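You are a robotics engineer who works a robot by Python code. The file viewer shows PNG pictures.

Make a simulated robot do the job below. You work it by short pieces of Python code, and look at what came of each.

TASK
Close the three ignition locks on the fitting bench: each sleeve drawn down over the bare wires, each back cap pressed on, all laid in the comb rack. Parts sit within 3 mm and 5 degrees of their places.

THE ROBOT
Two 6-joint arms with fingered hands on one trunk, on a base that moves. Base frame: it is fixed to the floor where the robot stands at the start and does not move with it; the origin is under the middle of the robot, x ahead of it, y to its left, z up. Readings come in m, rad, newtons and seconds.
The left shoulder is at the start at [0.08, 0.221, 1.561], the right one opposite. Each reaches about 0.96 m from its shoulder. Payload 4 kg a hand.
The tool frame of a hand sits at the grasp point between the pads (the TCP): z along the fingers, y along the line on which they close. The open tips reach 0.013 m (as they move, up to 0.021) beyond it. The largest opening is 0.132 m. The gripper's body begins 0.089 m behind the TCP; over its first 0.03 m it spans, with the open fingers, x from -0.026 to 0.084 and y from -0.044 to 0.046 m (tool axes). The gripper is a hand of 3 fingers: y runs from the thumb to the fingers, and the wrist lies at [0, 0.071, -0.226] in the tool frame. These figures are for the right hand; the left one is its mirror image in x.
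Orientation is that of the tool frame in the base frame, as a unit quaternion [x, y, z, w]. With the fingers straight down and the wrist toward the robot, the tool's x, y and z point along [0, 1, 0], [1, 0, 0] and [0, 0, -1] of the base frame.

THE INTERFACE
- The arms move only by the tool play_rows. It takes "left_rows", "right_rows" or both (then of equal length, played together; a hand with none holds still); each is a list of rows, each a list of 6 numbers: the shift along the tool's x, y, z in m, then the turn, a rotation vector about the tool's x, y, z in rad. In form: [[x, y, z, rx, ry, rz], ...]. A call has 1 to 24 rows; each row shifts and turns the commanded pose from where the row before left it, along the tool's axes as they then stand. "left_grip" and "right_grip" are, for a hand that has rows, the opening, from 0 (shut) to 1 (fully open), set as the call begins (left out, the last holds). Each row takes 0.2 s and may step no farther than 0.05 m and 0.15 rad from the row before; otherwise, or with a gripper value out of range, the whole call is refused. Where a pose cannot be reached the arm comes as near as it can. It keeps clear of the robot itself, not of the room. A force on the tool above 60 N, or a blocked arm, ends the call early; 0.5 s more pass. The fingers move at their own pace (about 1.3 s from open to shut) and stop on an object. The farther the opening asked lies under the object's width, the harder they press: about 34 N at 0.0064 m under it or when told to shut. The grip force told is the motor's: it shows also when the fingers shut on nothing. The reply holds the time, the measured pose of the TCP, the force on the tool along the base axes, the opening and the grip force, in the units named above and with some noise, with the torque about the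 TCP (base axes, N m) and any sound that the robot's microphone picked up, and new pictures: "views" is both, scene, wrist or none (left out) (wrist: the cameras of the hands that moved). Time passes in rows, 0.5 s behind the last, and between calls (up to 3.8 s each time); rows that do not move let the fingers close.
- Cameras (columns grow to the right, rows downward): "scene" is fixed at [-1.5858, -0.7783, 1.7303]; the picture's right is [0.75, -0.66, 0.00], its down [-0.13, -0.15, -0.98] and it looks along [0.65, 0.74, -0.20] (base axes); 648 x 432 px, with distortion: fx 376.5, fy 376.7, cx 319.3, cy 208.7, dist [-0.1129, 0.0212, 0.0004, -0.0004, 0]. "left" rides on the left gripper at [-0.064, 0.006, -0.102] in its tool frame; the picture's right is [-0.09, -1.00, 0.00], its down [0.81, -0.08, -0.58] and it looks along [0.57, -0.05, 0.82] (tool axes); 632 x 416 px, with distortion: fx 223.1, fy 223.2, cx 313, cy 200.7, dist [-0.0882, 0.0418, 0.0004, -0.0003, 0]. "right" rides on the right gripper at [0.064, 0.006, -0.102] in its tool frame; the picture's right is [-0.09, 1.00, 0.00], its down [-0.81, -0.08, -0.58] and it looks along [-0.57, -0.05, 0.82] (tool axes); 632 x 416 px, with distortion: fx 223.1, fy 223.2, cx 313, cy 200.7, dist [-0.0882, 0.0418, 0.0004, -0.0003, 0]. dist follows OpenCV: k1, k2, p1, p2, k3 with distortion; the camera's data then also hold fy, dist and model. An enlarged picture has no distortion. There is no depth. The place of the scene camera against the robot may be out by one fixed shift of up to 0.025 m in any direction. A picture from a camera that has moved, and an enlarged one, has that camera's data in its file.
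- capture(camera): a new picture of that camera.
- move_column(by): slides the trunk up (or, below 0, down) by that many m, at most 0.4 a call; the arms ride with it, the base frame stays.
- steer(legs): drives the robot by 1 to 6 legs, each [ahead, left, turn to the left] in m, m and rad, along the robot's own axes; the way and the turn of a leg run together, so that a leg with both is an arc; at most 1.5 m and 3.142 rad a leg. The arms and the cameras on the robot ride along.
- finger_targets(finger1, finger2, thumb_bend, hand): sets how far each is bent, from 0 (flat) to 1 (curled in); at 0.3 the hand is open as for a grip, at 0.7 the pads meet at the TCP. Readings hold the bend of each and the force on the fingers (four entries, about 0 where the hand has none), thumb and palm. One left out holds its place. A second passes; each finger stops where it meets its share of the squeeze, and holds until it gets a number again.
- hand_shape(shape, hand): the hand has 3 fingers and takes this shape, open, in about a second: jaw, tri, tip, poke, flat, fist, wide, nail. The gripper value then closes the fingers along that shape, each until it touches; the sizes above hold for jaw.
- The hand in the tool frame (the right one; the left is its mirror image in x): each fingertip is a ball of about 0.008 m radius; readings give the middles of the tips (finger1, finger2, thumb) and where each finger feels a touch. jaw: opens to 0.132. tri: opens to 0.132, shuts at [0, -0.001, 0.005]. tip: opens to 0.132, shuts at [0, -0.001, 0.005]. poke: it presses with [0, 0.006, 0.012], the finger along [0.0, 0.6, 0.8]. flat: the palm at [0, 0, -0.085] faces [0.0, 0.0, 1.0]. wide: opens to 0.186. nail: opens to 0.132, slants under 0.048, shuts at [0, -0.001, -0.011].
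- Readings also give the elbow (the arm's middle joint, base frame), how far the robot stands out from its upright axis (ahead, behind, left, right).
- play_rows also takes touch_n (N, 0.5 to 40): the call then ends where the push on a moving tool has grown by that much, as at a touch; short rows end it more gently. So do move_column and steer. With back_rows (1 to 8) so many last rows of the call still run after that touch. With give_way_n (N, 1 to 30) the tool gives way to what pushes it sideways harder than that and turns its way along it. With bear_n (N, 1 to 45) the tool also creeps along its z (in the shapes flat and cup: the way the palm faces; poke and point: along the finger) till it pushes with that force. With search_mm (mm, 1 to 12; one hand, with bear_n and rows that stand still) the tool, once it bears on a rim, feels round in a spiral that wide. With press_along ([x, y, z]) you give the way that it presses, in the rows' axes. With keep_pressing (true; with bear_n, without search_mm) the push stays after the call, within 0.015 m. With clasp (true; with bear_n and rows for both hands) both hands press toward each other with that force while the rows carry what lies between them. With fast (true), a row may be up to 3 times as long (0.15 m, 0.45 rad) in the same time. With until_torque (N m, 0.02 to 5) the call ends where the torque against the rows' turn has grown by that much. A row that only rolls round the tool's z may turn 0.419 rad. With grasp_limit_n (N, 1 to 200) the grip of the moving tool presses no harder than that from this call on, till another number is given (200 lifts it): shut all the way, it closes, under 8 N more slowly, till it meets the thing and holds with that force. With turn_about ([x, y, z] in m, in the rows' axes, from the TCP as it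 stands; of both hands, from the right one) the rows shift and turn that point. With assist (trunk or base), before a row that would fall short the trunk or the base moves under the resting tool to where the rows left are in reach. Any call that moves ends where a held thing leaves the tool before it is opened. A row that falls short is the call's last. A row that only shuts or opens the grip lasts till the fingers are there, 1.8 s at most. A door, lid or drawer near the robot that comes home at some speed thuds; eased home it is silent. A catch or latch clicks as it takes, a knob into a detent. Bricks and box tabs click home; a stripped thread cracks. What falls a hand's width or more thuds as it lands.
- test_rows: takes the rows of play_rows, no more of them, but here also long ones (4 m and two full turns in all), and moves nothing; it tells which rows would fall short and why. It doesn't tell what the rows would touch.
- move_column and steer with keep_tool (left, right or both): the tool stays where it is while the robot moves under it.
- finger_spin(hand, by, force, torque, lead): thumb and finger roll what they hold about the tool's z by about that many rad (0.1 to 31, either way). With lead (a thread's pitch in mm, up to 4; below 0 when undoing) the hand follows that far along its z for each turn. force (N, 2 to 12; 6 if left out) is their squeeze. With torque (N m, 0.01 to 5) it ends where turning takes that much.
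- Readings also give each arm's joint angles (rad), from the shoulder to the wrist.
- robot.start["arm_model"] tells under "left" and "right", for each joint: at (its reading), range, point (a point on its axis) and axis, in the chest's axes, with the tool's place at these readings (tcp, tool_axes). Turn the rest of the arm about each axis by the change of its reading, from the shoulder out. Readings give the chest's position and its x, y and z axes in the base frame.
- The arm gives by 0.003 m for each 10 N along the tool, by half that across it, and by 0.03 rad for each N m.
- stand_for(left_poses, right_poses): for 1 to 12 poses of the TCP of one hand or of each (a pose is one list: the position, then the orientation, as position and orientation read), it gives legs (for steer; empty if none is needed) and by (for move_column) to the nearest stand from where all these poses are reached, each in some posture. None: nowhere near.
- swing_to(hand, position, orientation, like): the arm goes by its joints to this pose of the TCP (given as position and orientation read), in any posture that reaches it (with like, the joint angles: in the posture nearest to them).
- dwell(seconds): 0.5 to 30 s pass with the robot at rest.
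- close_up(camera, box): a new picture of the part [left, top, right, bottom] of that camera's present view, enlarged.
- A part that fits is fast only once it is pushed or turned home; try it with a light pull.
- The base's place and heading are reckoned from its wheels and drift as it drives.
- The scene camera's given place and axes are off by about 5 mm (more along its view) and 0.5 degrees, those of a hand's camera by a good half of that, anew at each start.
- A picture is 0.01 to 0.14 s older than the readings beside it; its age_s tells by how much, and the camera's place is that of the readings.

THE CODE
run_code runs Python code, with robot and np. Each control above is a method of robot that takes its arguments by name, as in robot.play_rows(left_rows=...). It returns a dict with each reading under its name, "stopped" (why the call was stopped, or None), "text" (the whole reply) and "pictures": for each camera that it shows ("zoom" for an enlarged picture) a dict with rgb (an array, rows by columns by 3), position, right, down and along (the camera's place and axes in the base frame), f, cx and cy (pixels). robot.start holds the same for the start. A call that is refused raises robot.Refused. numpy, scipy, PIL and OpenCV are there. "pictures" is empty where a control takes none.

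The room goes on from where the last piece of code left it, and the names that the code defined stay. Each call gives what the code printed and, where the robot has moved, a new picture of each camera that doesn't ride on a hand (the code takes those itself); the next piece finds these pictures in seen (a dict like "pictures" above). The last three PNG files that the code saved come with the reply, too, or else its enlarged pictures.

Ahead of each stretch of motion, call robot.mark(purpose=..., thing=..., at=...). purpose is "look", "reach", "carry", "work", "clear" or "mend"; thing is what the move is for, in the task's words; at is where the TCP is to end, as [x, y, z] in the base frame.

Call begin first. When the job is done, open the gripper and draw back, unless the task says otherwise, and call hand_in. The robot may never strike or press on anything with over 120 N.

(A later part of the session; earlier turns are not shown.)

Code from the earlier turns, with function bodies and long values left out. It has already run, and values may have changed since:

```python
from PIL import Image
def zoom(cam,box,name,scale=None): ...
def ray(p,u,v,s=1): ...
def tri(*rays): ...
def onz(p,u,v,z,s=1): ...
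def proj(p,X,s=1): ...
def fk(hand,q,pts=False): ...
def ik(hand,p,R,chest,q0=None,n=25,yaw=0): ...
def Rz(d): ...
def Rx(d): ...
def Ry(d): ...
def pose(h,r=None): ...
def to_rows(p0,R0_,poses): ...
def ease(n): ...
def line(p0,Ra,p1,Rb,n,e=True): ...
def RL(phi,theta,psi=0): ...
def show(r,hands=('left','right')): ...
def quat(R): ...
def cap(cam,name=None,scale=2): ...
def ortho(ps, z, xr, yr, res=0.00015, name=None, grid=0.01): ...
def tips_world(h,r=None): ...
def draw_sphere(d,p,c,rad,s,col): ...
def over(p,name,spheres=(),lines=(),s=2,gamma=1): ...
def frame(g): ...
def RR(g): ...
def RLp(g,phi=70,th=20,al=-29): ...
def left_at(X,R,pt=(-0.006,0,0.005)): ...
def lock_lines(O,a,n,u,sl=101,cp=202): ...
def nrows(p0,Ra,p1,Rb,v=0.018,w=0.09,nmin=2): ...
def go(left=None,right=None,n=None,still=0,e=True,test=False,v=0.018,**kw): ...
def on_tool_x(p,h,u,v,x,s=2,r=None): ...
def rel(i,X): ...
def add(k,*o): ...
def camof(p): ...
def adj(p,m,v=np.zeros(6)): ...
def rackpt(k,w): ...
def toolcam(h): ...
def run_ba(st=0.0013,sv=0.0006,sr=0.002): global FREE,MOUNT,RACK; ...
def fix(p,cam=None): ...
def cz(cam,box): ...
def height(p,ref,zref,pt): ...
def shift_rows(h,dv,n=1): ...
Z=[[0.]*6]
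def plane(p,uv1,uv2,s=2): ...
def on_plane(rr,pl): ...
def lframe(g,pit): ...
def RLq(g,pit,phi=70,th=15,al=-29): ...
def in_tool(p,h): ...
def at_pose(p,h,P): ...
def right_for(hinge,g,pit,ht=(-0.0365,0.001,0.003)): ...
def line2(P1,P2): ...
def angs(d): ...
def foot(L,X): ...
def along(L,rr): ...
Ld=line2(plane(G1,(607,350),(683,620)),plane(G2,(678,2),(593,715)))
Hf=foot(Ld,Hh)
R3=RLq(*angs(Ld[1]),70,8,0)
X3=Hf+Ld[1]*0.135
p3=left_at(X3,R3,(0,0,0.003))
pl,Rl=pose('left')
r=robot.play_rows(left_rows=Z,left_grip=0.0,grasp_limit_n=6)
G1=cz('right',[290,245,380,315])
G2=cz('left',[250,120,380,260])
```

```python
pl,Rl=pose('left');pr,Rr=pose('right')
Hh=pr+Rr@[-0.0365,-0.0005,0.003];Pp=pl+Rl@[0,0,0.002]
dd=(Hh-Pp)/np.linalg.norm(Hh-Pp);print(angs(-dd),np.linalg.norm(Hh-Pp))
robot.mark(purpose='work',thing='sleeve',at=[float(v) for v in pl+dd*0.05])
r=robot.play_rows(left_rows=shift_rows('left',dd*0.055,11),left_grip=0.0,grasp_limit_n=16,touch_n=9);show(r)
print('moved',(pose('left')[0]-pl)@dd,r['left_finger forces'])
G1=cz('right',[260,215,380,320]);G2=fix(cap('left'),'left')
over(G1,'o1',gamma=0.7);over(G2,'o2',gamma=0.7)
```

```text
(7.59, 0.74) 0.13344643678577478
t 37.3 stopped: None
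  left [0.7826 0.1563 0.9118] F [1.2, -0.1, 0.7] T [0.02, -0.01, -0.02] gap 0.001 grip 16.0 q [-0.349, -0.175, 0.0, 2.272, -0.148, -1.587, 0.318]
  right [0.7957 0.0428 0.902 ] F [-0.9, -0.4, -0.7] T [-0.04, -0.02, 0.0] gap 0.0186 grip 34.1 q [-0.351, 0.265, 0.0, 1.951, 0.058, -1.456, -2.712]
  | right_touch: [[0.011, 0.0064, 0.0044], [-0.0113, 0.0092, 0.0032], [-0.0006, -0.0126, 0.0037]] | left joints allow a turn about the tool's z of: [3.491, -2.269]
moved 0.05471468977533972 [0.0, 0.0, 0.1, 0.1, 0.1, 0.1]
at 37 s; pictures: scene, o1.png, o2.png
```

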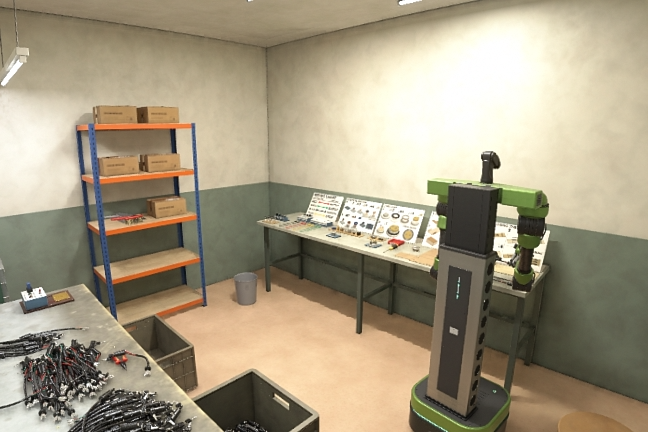

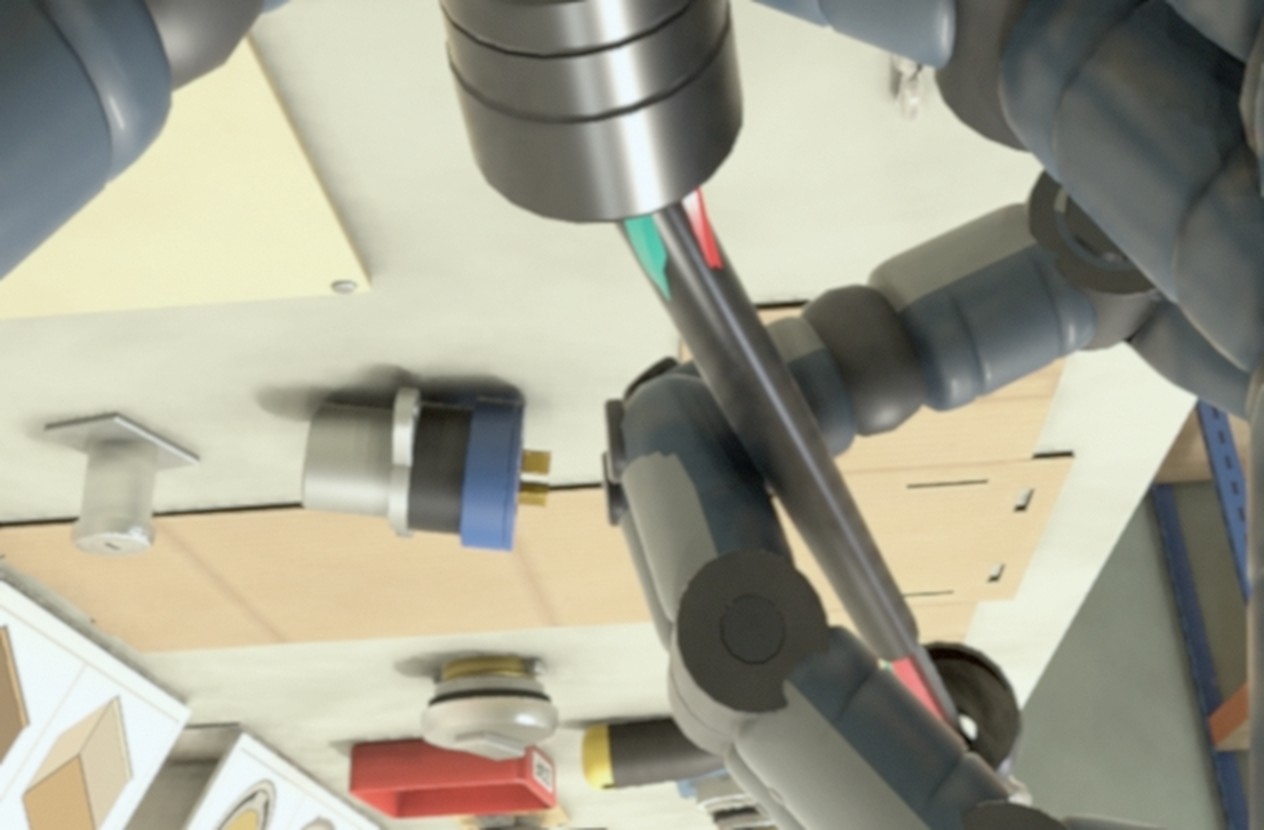

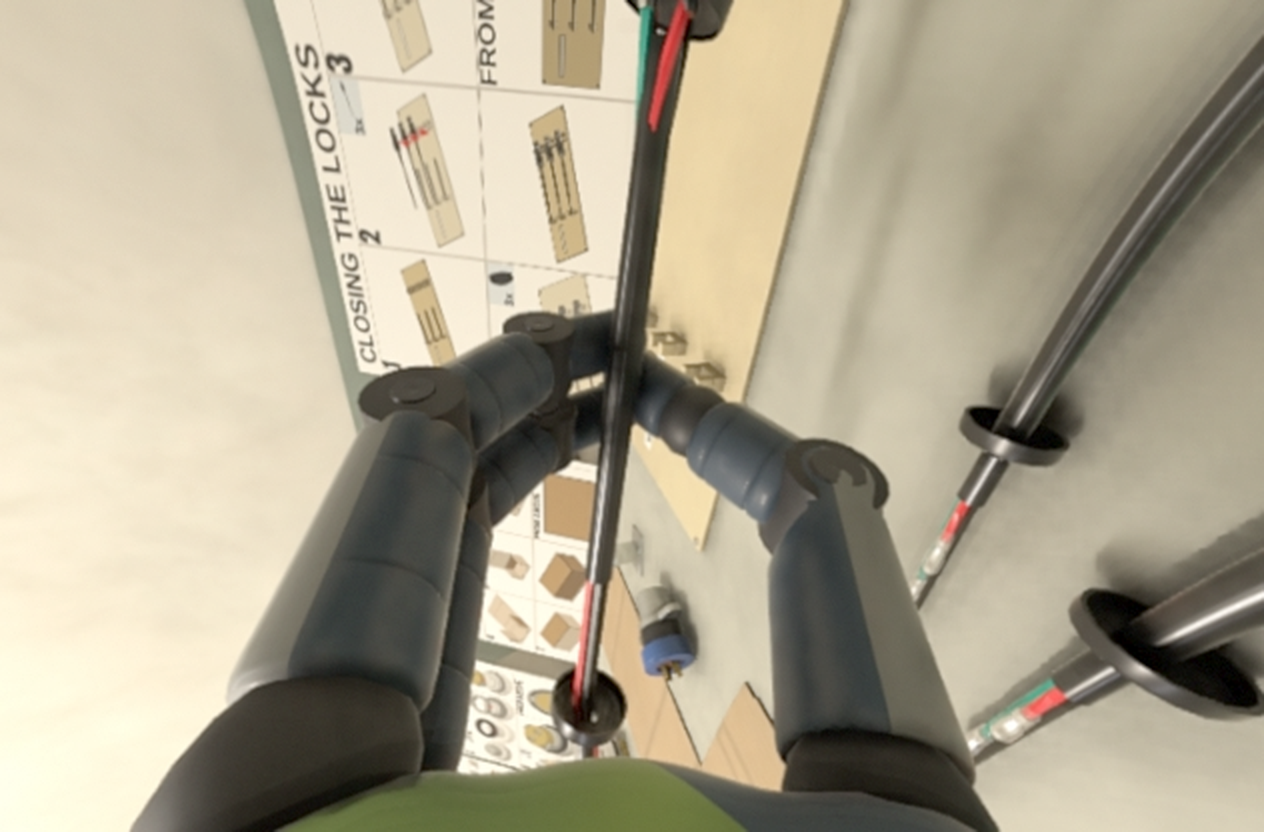

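```python
G3=cz('left',[290,0,390,70]);over(G3,'o1',gamma=0.6)
G4=cz('left',[255,270,340,385]);over(G4,'o2',gamma=0.7)
G5=cz('right',[335,285,395,325]);over(G5,'o3',gamma=0.7)
```

```text
at 37 s; pictures: o1.png, o2.png, o3.png
```

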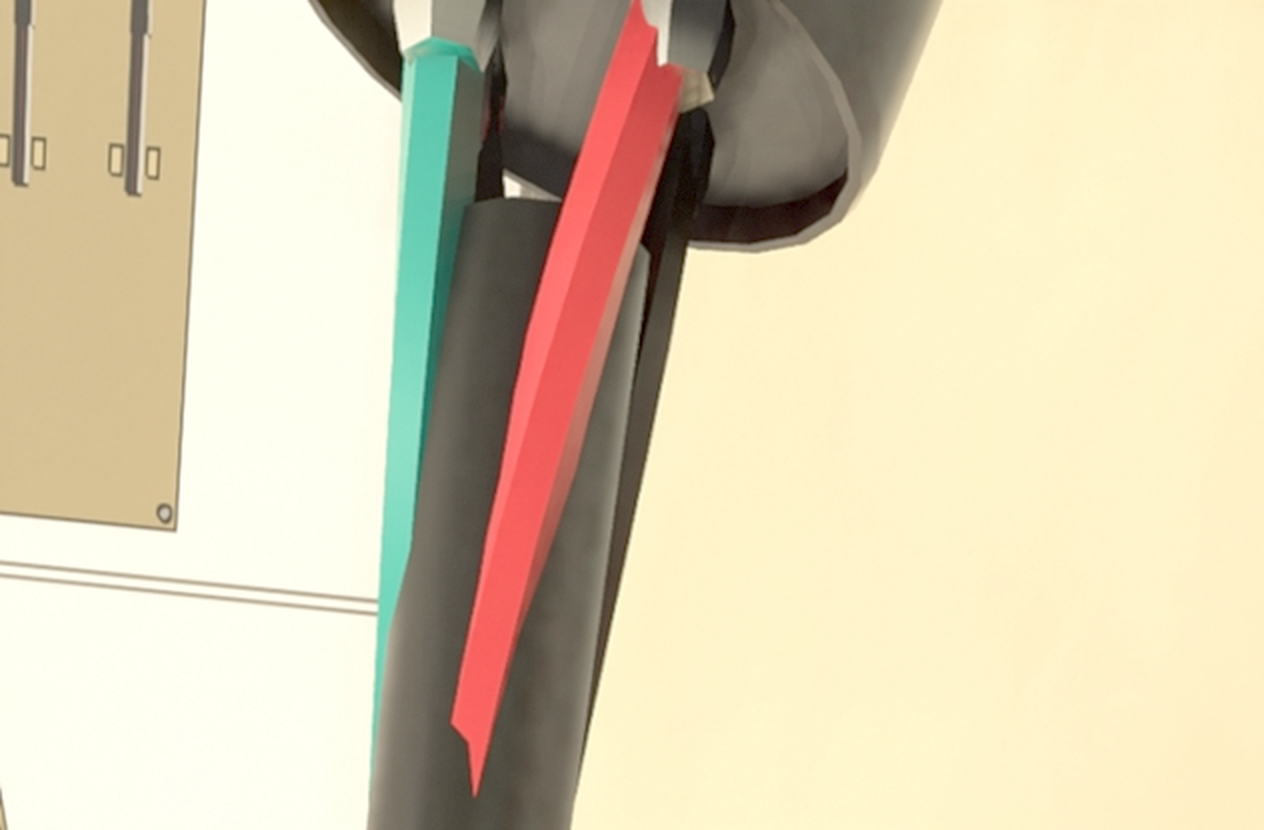

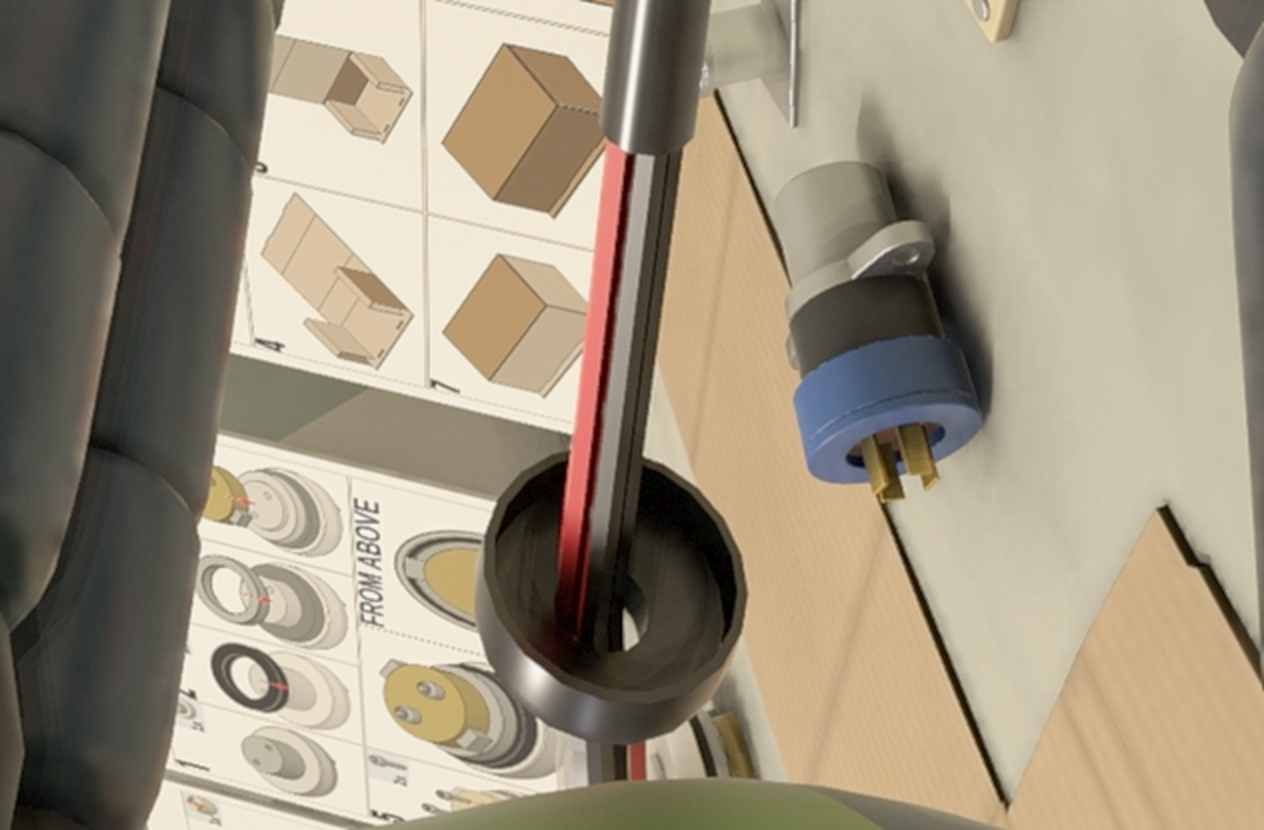

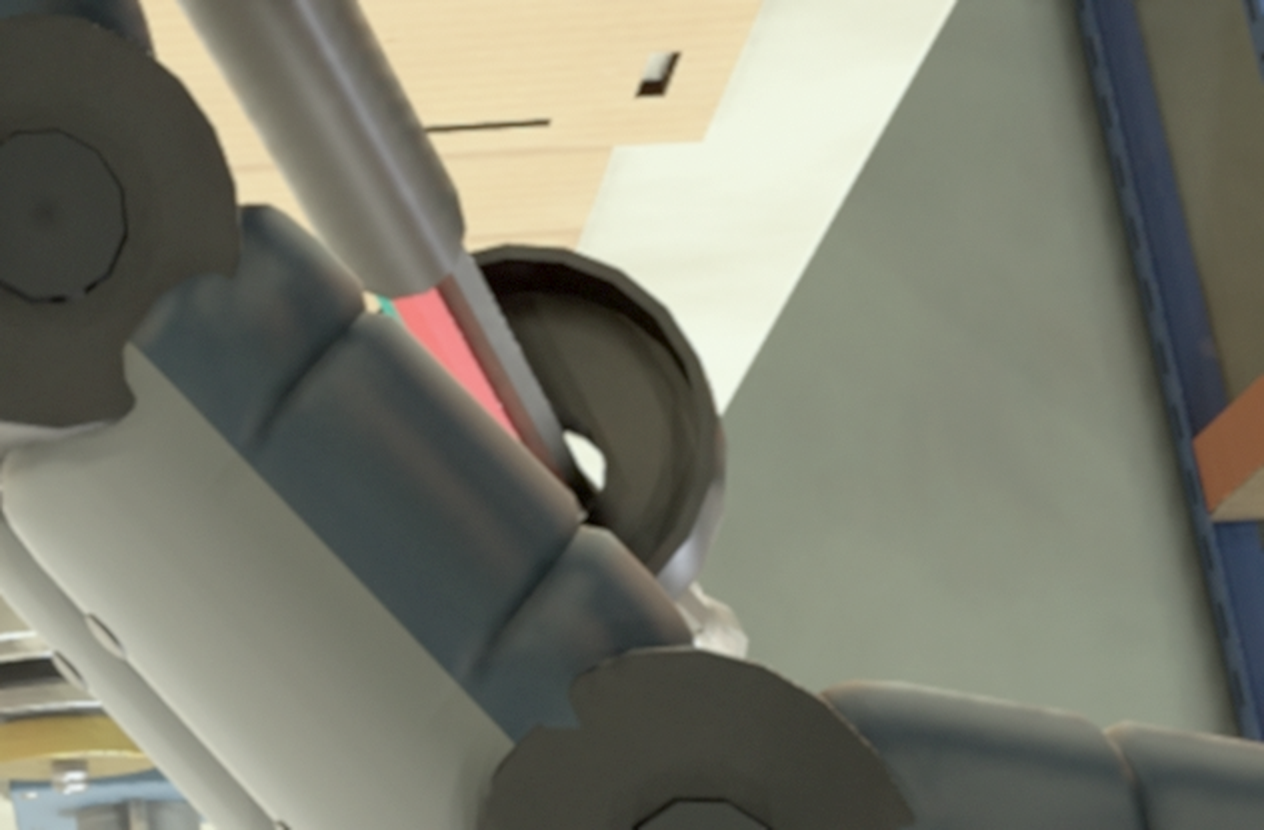

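```python
Ld=line2(plane(G1,(668,240),(884,630)),plane(G2,(659,58),(599,575)))
print(angs(Ld[1]),Ld)
pr,Rr=pose('right');Hh=pr+Rr@[-0.0365,-0.0005,0.003];Hf=foot(Ld,Hh);print(Hh,Hf)
def s_at(p,u,v): return round(float((along(Ld,ray(p,u,v,2))-Hf)@Ld[1]*1e3),1)
print('sleeve front',s_at(G3,552,238),'rear',s_at(G4,648,128),'cap rim',s_at(G4,612,580),'red tip',s_at(G3,475,795),'post end',s_at(G3,560,60))
A_=Ld[1];N_=np.cross(A_,[0,0,1]);N_/=np.linalg.norm(N_);U_=np.cross(N_,A_)
def circ(c,ax,r):
    e1=np.cross(ax,[0,0,1]);e1/=np.linalg.norm(e1);e2=np.cross(e1,ax)
    return [c+r*(np.cos(t)*e1+np.sin(t)*e2) for t in np.linspace(0,2*np.pi,41)]
ab=Rr@[-1,0.04,0]
LLs=[circ(Hf,ab,0.011),circ(Hf+A_*0.005,A_,0.0035),circ(Hf+A_*0.133,A_,0.0035),[Hf,Hf+A_*0.18]]
over(G3,'o1',gamma=0.6,lines=LLs);over(G4,'o2',gamma=0.7,lines=LLs);over(G1,'o3',gamma=0.7,lines=LLs)
Gb=cz('left',[262,0,312,50]);Image.fromarray(Gb['rgb']).save('gb.tmp.jpg')
```

```text
(16.69, 5.66) (array([ 0.8244, -0.0323,  0.9032]), array([-0.2858,  0.9532,  0.0986]))
[0.794  0.0782 0.9112] [0.7916 0.0771 0.9145]
sleeve front 5.7 rear 130.2 cap rim 177.8 red tip 22.7 post end 0.7
at 37 s; pictures: o1.png, o2.png, o3.png
```

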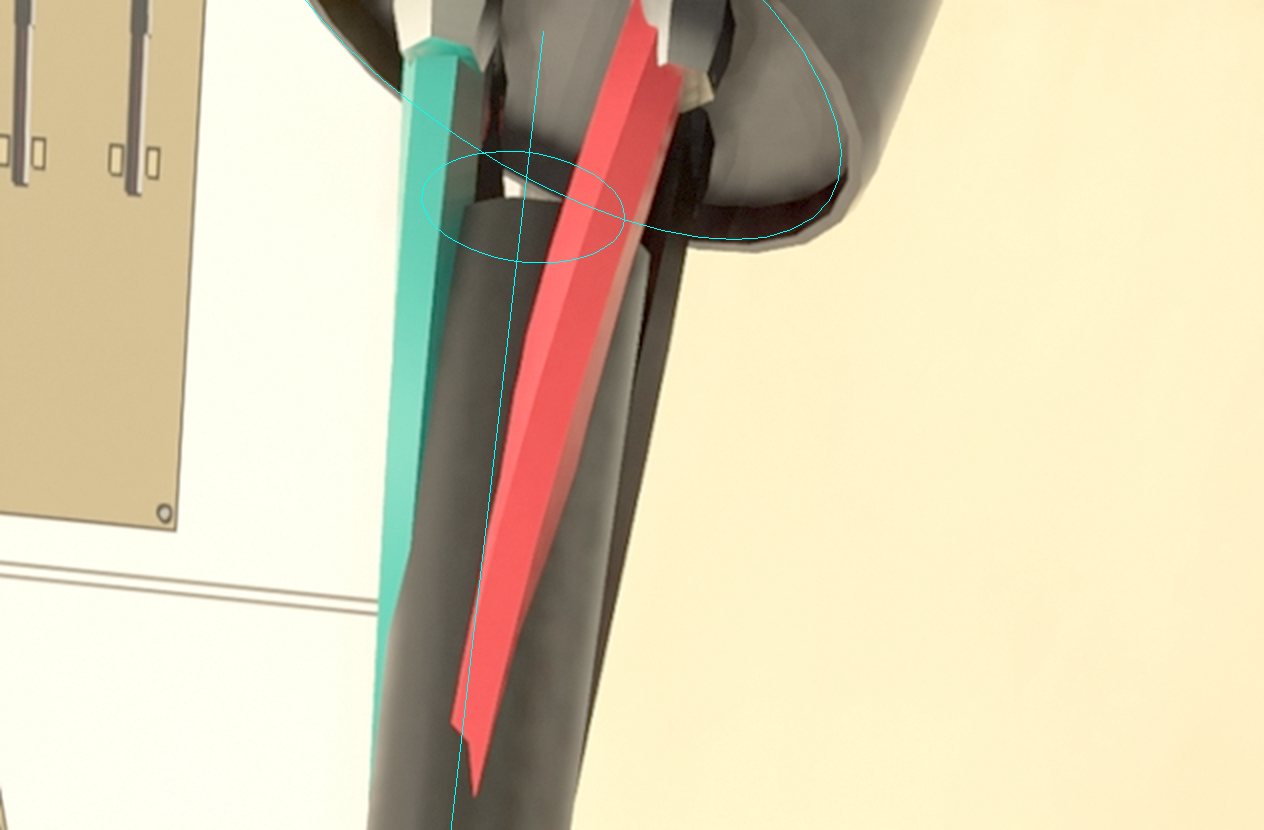

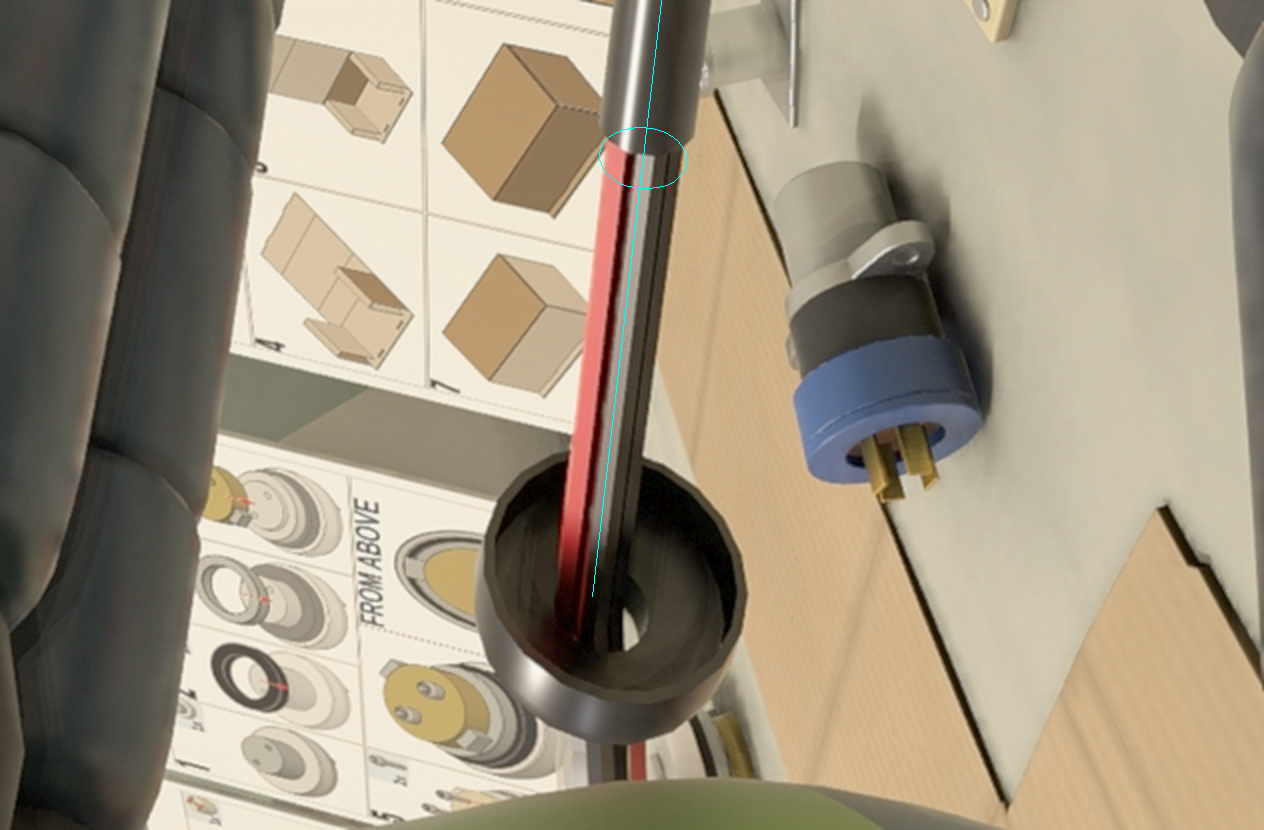

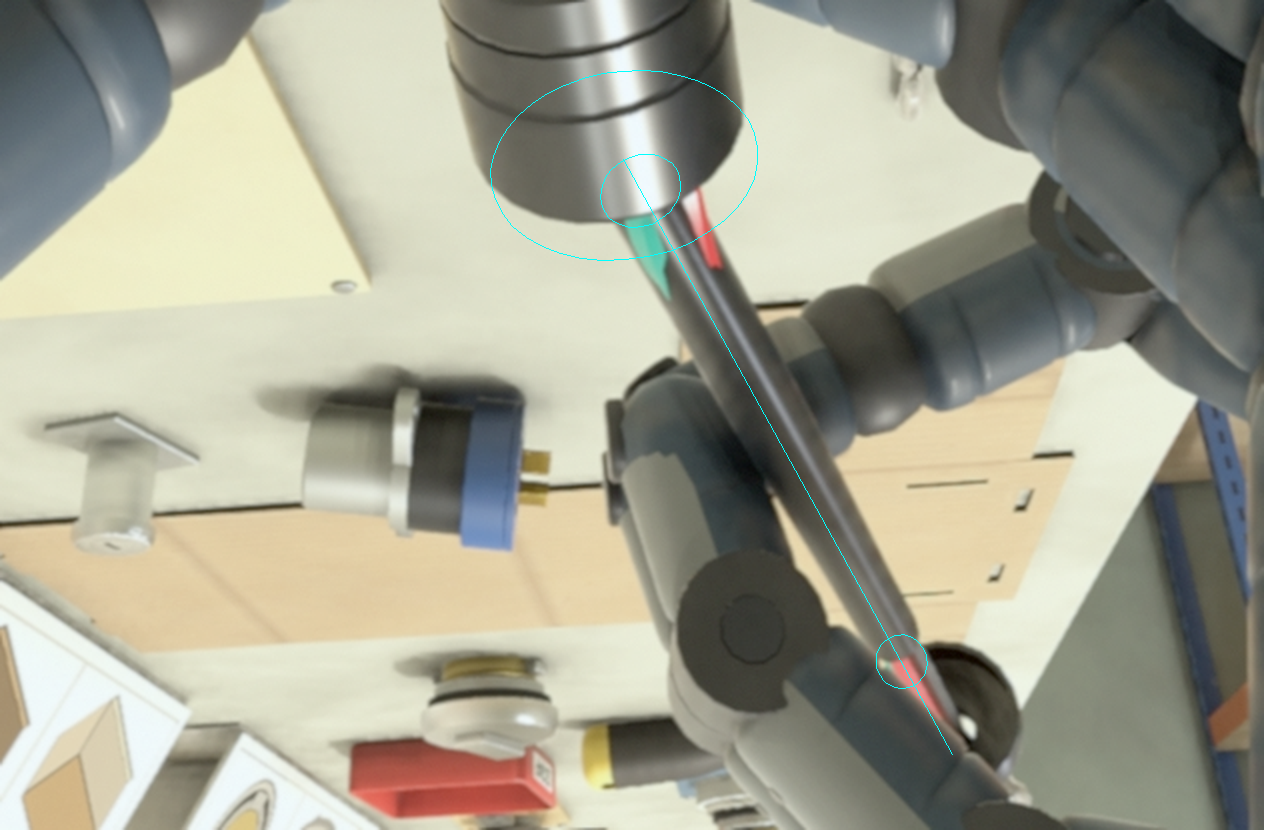

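```python
def path(h,way,ns,e=False):
    p,R=pose(h);P=[]
    for (p1,R1),k in zip(way,ns):
        P+=line(p,R,p1,R1,k,e);p,R=np.array(p1),R1
    return to_rows(*pose(h),P)
PT=(-0.006,0,0.003)
d0,_,_=lframe(7.3,2.5)
R4=RLq(7.3,2.5,70,15,-29)
p4=left_at(Hh+d0*0.204,R4,PT)
pl,Rl=pose('left')
rows=Z*2+to_rows(pl,Rl,line(pl,Rl,p4,R4,9))+Z*2
print(robot.test_rows(left_rows=rows)['text'])
robot.mark(purpose='reach',thing='back cap',at=[float(v) for v in p4])
r=robot.play_rows(left_rows=rows,left_grip=0.45);show(r)
H1=cz('right',[290,245,380,315]);H2_=cz('left',[240,60,400,260])
over(H1,'o1',gamma=0.7,spheres=[(c,0.008) for c in tips_world('left')]);over(H2_,'o2',gamma=0.7,spheres=[(c,0.008) for c in tips_world('left')])
```

```text
every row is in reach
left fingertips at the last pose, as now bent (base frame): [[0.77, 0.278, 0.928], [0.768, 0.298, 0.915], [0.764, 0.285, 0.918]]
t 41.0 stopped: None
  left [0.7662 0.287  0.9196] F [0.6, -0.5, 0.4] T [-0.01, -0.02, 0.0] gap 0.0587 grip 0.1 q [0.344, -0.22, 0.0, 2.302, 0.585, -1.672, 0.038]
  right [0.7957 0.0428 0.902 ] F [0.5, 0.2, -0.8] T [-0.05, 0.01, 0.0] gap 0.0187 grip 34.1 q [-0.351, 0.265, 0.0, 1.95, 0.058, -1.456, -2.71]
  | left_mean force: [-0.05, 0.01, 0.5] | right_mean force: [-0.14, -0.05, -0.87] | right_touch: [[0.0104, 0.0069, 0.0035], [-0.0112, 0.0085, 0.0035], [-0.0003, -0.0116, 0.0035]] | left joints allow a turn about the tool's z of: [2.967, -2.094]
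at 41 s; pictures: scene, o1.png, o2.png
```

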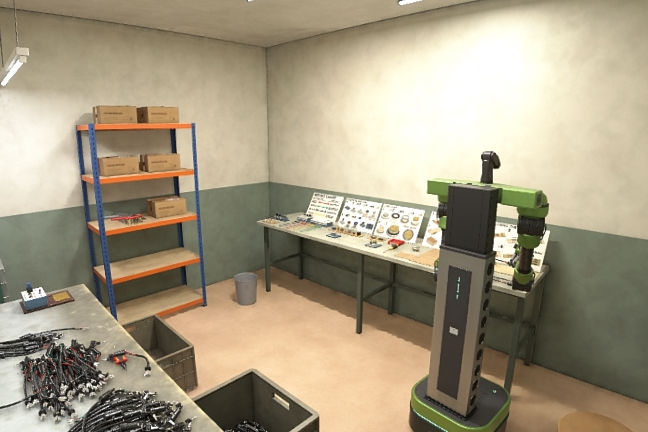

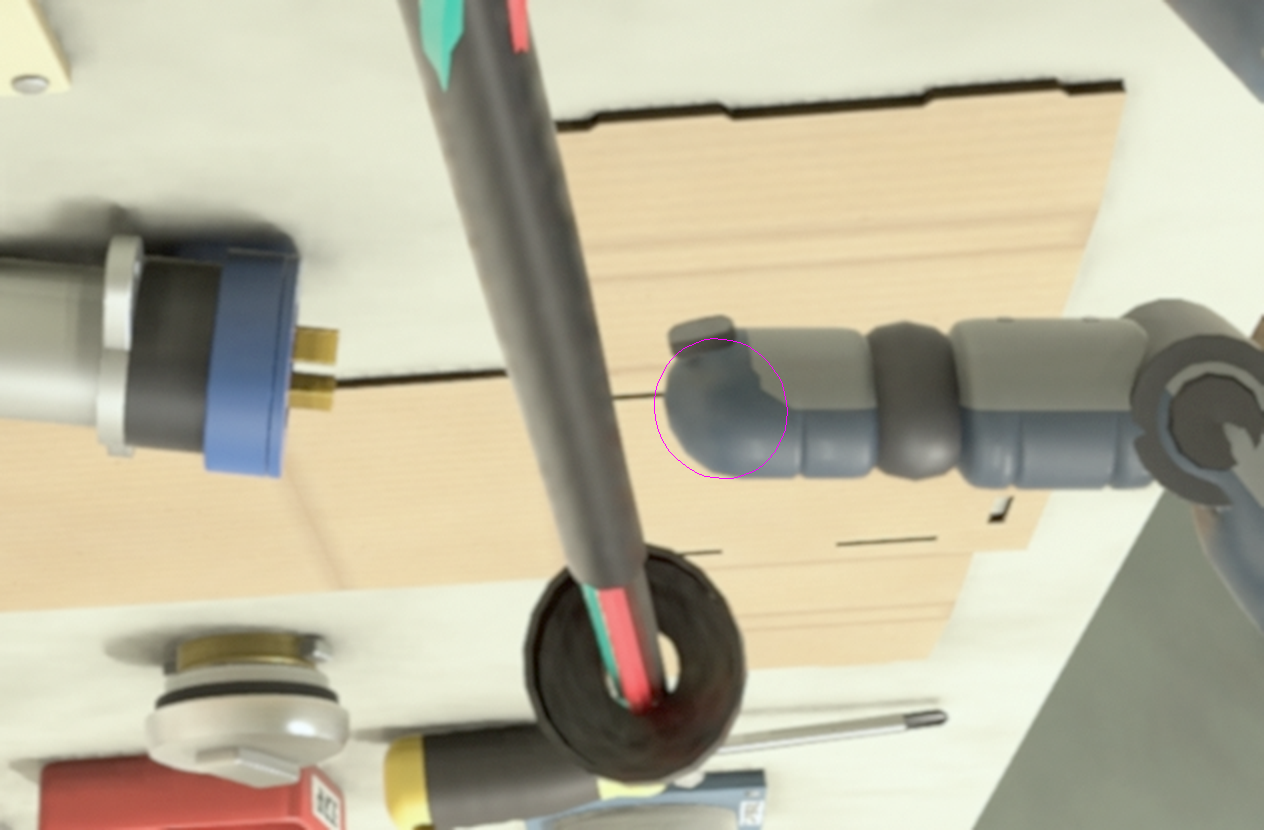

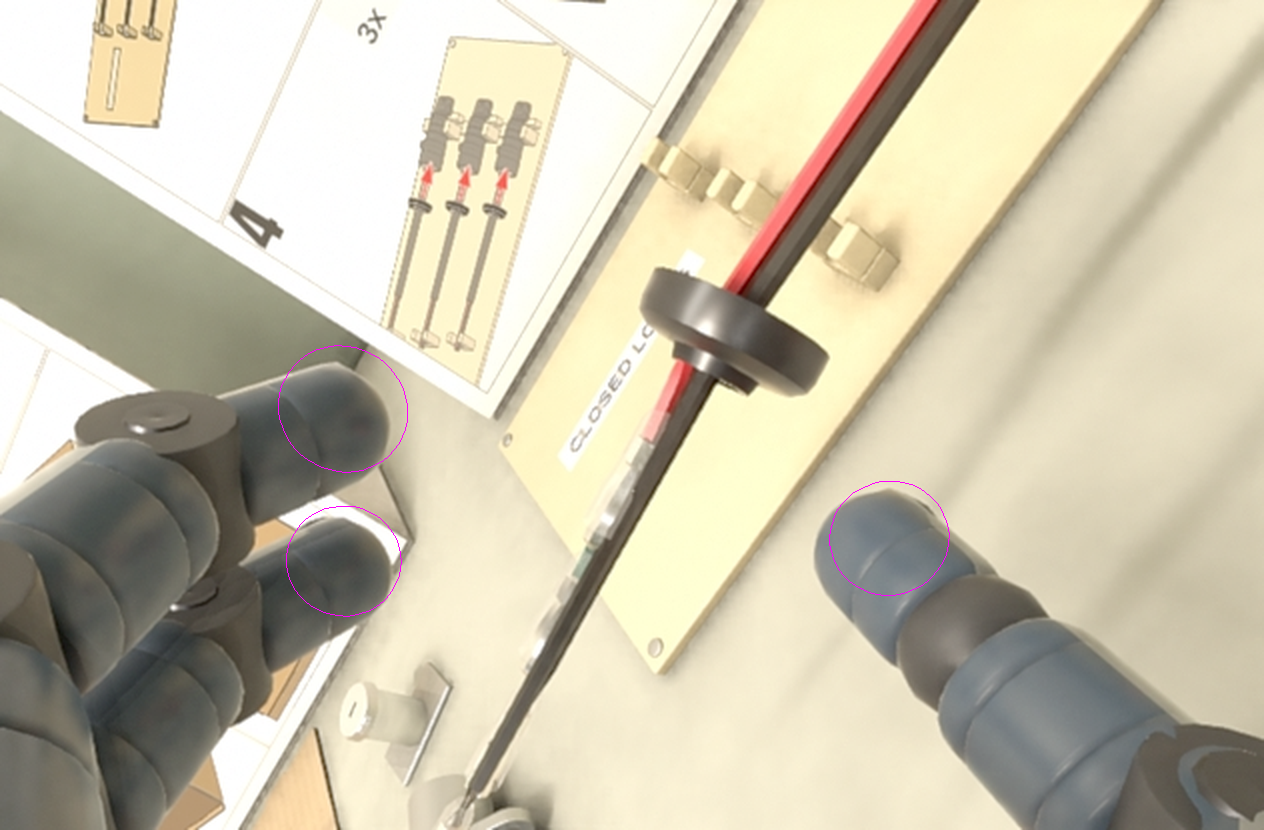

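```python
Ld=line2(plane(H1,(466,0),(606,560)),plane(H2_,(944,0),(748,298)))
pr,Rr=pose('right');Hh=pr+Rr@[-0.0365,-0.0005,0.003];Hf=foot(Ld,Hh);print(angs(Ld[1]),Hh,Hf)
print('sleeve rear',s_at(H1,606,560),'cap rim',s_at(H2_,745,303),'boss end',s_at(H2_,708,378))
pl,Rl=pose('left');Pp=pl+Rl@PT;print('pinch lever',(Pp-Hf)@Ld[1],'offset to the lead, in world',foot(Ld,Pp)-Pp)
Rb=Rl@Rz(29)@Ry(0)
print('in unyawed tool',Rb.T@(foot(Ld,Pp)-Pp),Rb.T@Ld[1])
d1=ray(H2_,641,298,2)[1];d2=ray(H2_,829,362,2)[1];X=along(Ld,ray(H2_,735,325,2));print('cap dia',np.linalg.norm(d1-d2)*np.linalg.norm(X-H2_['position']))
print(r['left_bend'],r['left_fingertips'])
```

```text
(6.9, 1.74) [0.794  0.0782 0.9112] [0.7914 0.0777 0.9168]
sleeve rear 123.5 cap rim 176.9 boss end 186.8
pinch lever 0.20492250518690214 offset to the lead, in world [-0.0025 -0.0004  0.0015]
in unyawed tool [-0.0007  0.0005 -0.0028] [ 0.9689 -0.0083 -0.2473]
cap dia 0.0244880223838213
[0.52, 0.52, 0.52] [[-0.013, 0.0366, 0.0047], [0.0113, 0.0385, 0.0056], [-0.0008, -0.0385, 0.0041]]
at 41 s; pictures: none, as the robot has not moved
```

```python
H3=cz('left',[310,0,490,170]);over(H3,'o1',gamma=0.7,lines=[[Hh,foot(Ld,Pp)]])
H4=cz('right',[260,215,380,320]);over(H4,'o2',gamma=0.7,lines=[[Hh,foot(Ld,Pp)],circ(Hh,Rr@[-1,0.04,0],0.011)])
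```

```text
at 41 s; pictures: o1.png, o2.png
```

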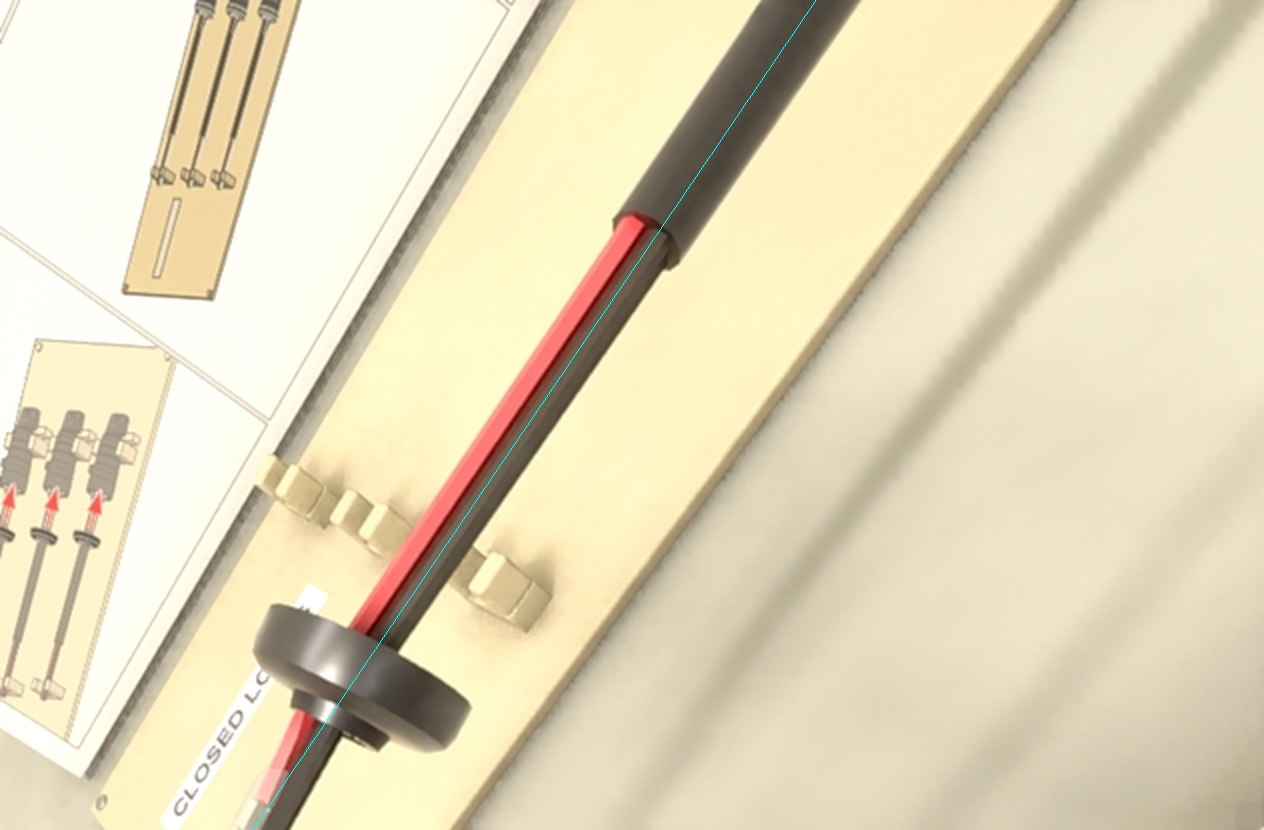

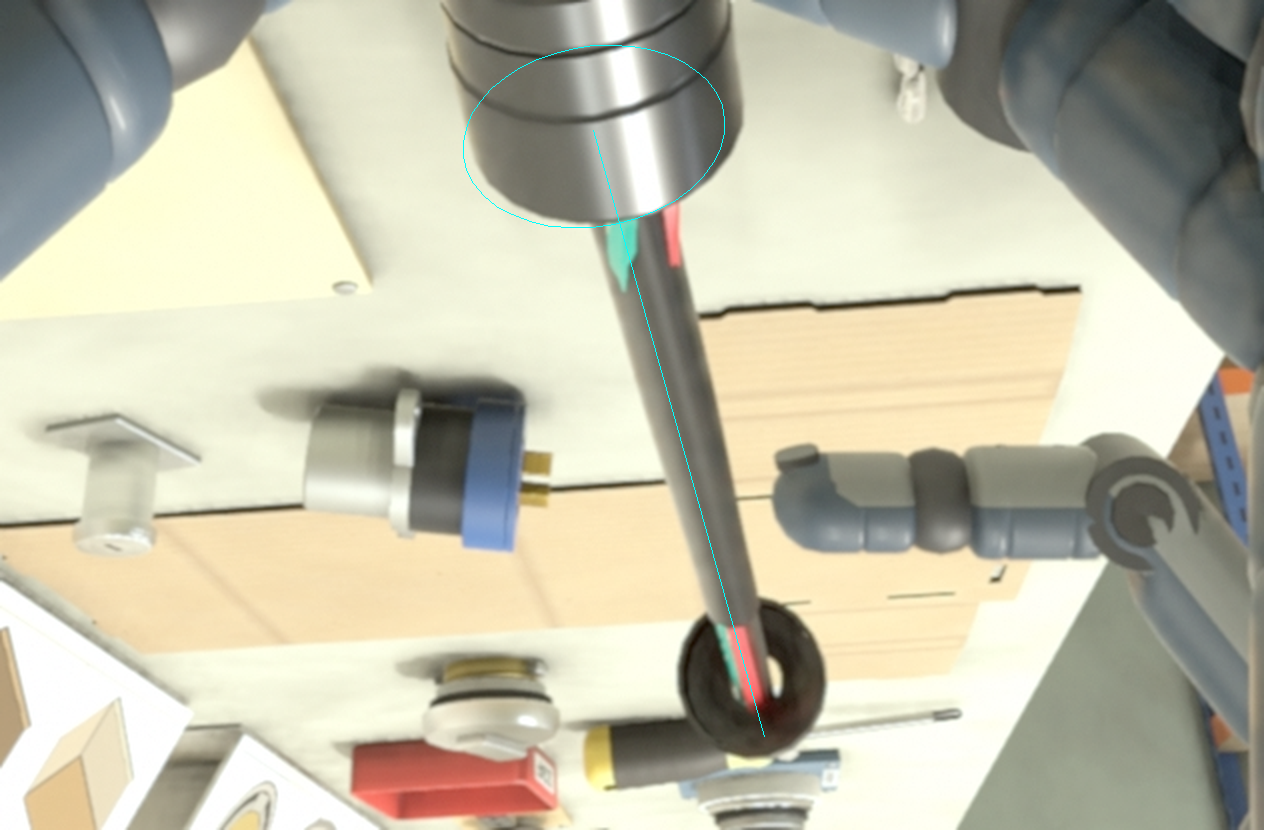

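```python
r=robot.finger_targets(finger1=0.692,thumb_bend=0.677,hand='left');show(r)
print(r['left_bend'],r['left_fingertips'],r['left_finger forces'])
H2_=cz('left',[265,105,375,225]);over(H2_,'o1',gamma=0.7,spheres=[(c,0.008) for c in tips_world('left')])
H1=cz('right',[300,265,380,325]);over(H1,'o2',gamma=0.7,spheres=[(c,0.008) for c in tips_world('left')])
```

```text
t 42.4 stopped: None
  left [0.7659 0.2873 0.9197] F [0.0, -0.2, -0.1] T [0.03, 0.02, 0.0] gap 0.0128 grip 0.1 q [0.344, -0.222, 0.0, 2.304, 0.583, -1.672, 0.038]
  right [0.7958 0.0428 0.902 ] F [0.1, 0.1, -1.0] T [-0.04, -0.02, 0.01] gap 0.0187 grip 33.8 q [-0.351, 0.265, 0.0, 1.95, 0.058, -1.456, -2.71]
  | left_mean force: [0.28, 0.19, -0.16] | right_mean force: [0.04, 0.19, -0.67] | right_touch: [[0.0104, 0.0072, 0.0043], [-0.0117, 0.0092, 0.0029], [0.0001, -0.0122, 0.0024]]
[0.68, 0.52, 0.67] [[-0.0116, 0.0113, 0.0066], [0.0113, 0.0385, 0.0056], [0.0002, -0.0142, 0.0048]] [0.1, 0.1, 0.0, 0.0, 0.0, 0.0]
at 42 s; pictures: scene, o1.png, o2.png
```

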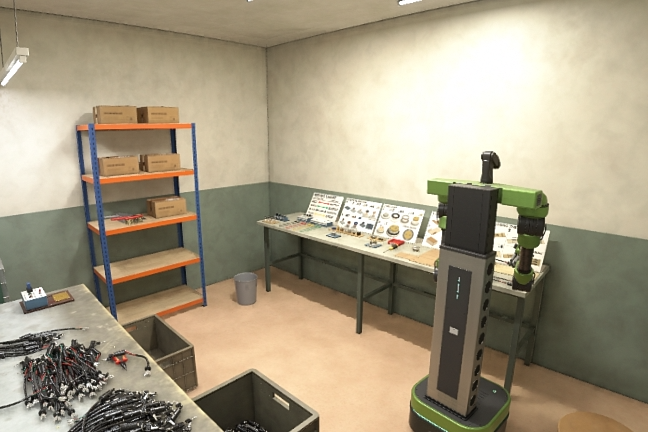

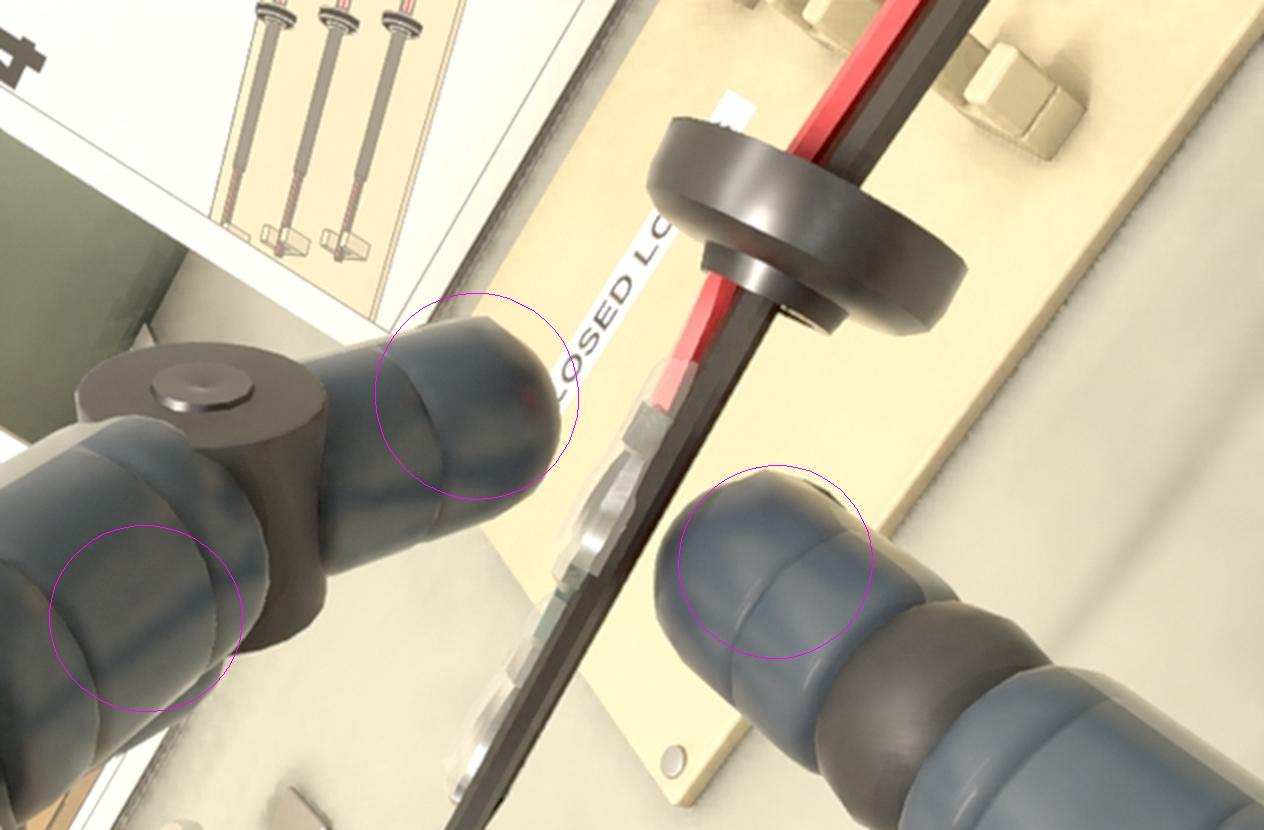

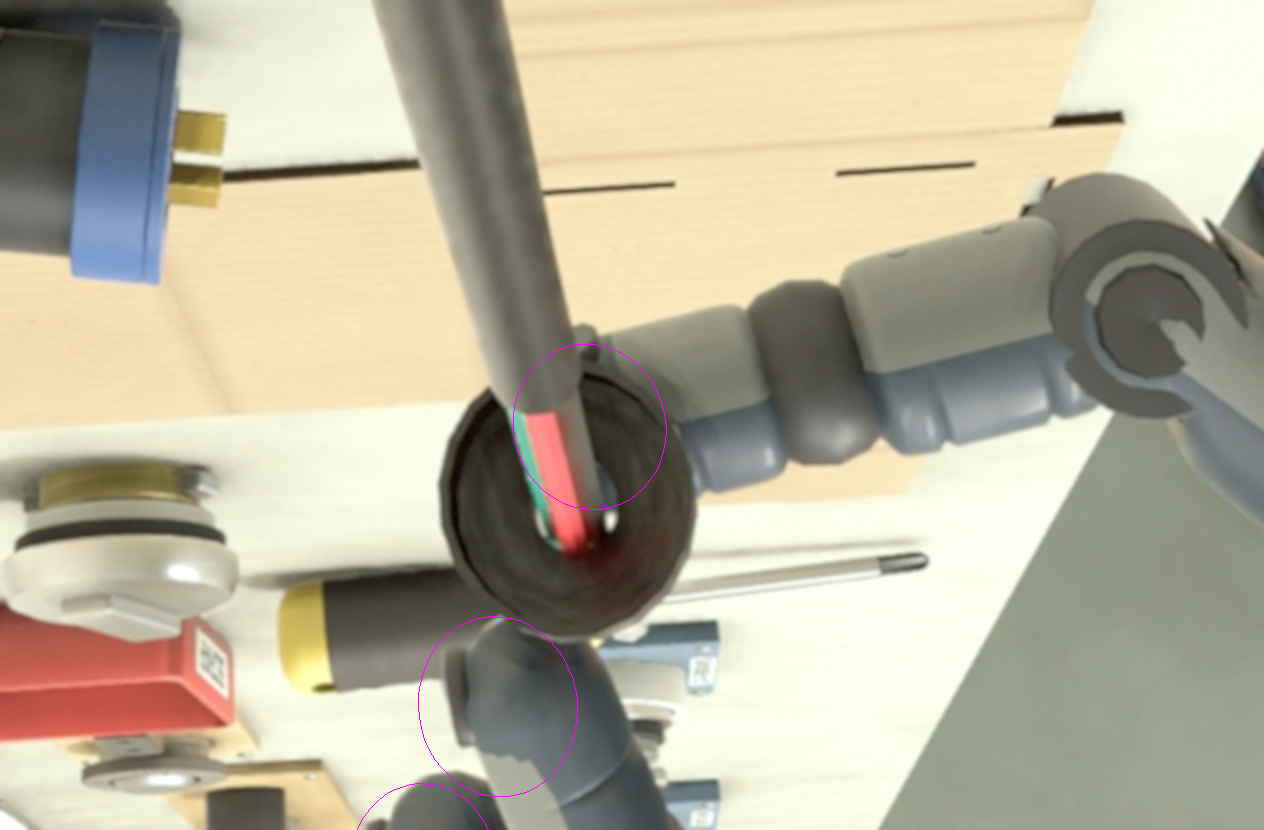

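```python
pl,Rl=pose('left');pr,Rr=pose('right')
HT=np.array([-0.0355,0.0007,0.003]);Hh=pr+Rr@HT
Pn=foot(Ld,pl+Rl@PT);d0=(Pn-Hh)/np.linalg.norm(Pn-Hh);print(angs(d0))
R5=RLq(*angs(d0),70,15,-29)
way=[(left_at(Hh+d0*0.195,R5,PT),R5),(left_at(Hh+d0*0.062,R5,PT),R5)]
robot.mark(purpose='work',thing='back cap',at=[float(v) for v in way[-1][0]])
r=robot.play_rows(left_rows=path('left',way,[2,20]),touch_n=3);show(r)
pl,Rl=pose('left');print('lever',(pl+Rl@PT-Hh)@d0,r['left_bend'],r['left_finger forces'])
I1=cz('left',[240,0,440,230]);over(I1,'o1',gamma=0.7)
I2=cz('right',[260,200,380,310]);over(I2,'o2',gamma=0.7,spheres=[(c,0.008) for c in tips_world('left')])
```

```text
(7.3, 3.38)
t 48.5 stopped: None
  left [0.7802 0.1446 0.9125] F [-0.4, 0.4, 0.5] T [-0.01, 0.01, 0.01] gap 0.0119 grip 0.0 q [-0.197, -0.213, 0.0, 2.279, 0.295, -1.459, 0.45]
  right [0.7958 0.0426 0.9019] F [0.3, -0.4, -1.9] T [-0.05, -0.03, -0.01] gap 0.0184 grip 33.9 q [-0.351, 0.265, 0.0, 1.95, 0.058, -1.456, -2.71]
  | right_touch: [[0.0111, 0.0072, 0.0049], [-0.0114, 0.0098, 0.003], [0.0003, -0.0114, 0.0039]] | left joints allow a turn about the tool's z of: [3.665, -2.094]
lever 0.06260219523226603 [0.69, 0.52, 0.67] [0.0, 0.0, 0.0, 0.0, 0.1, 0.0]
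at 49 s; pictures: scene, o1.png, o2.png
```

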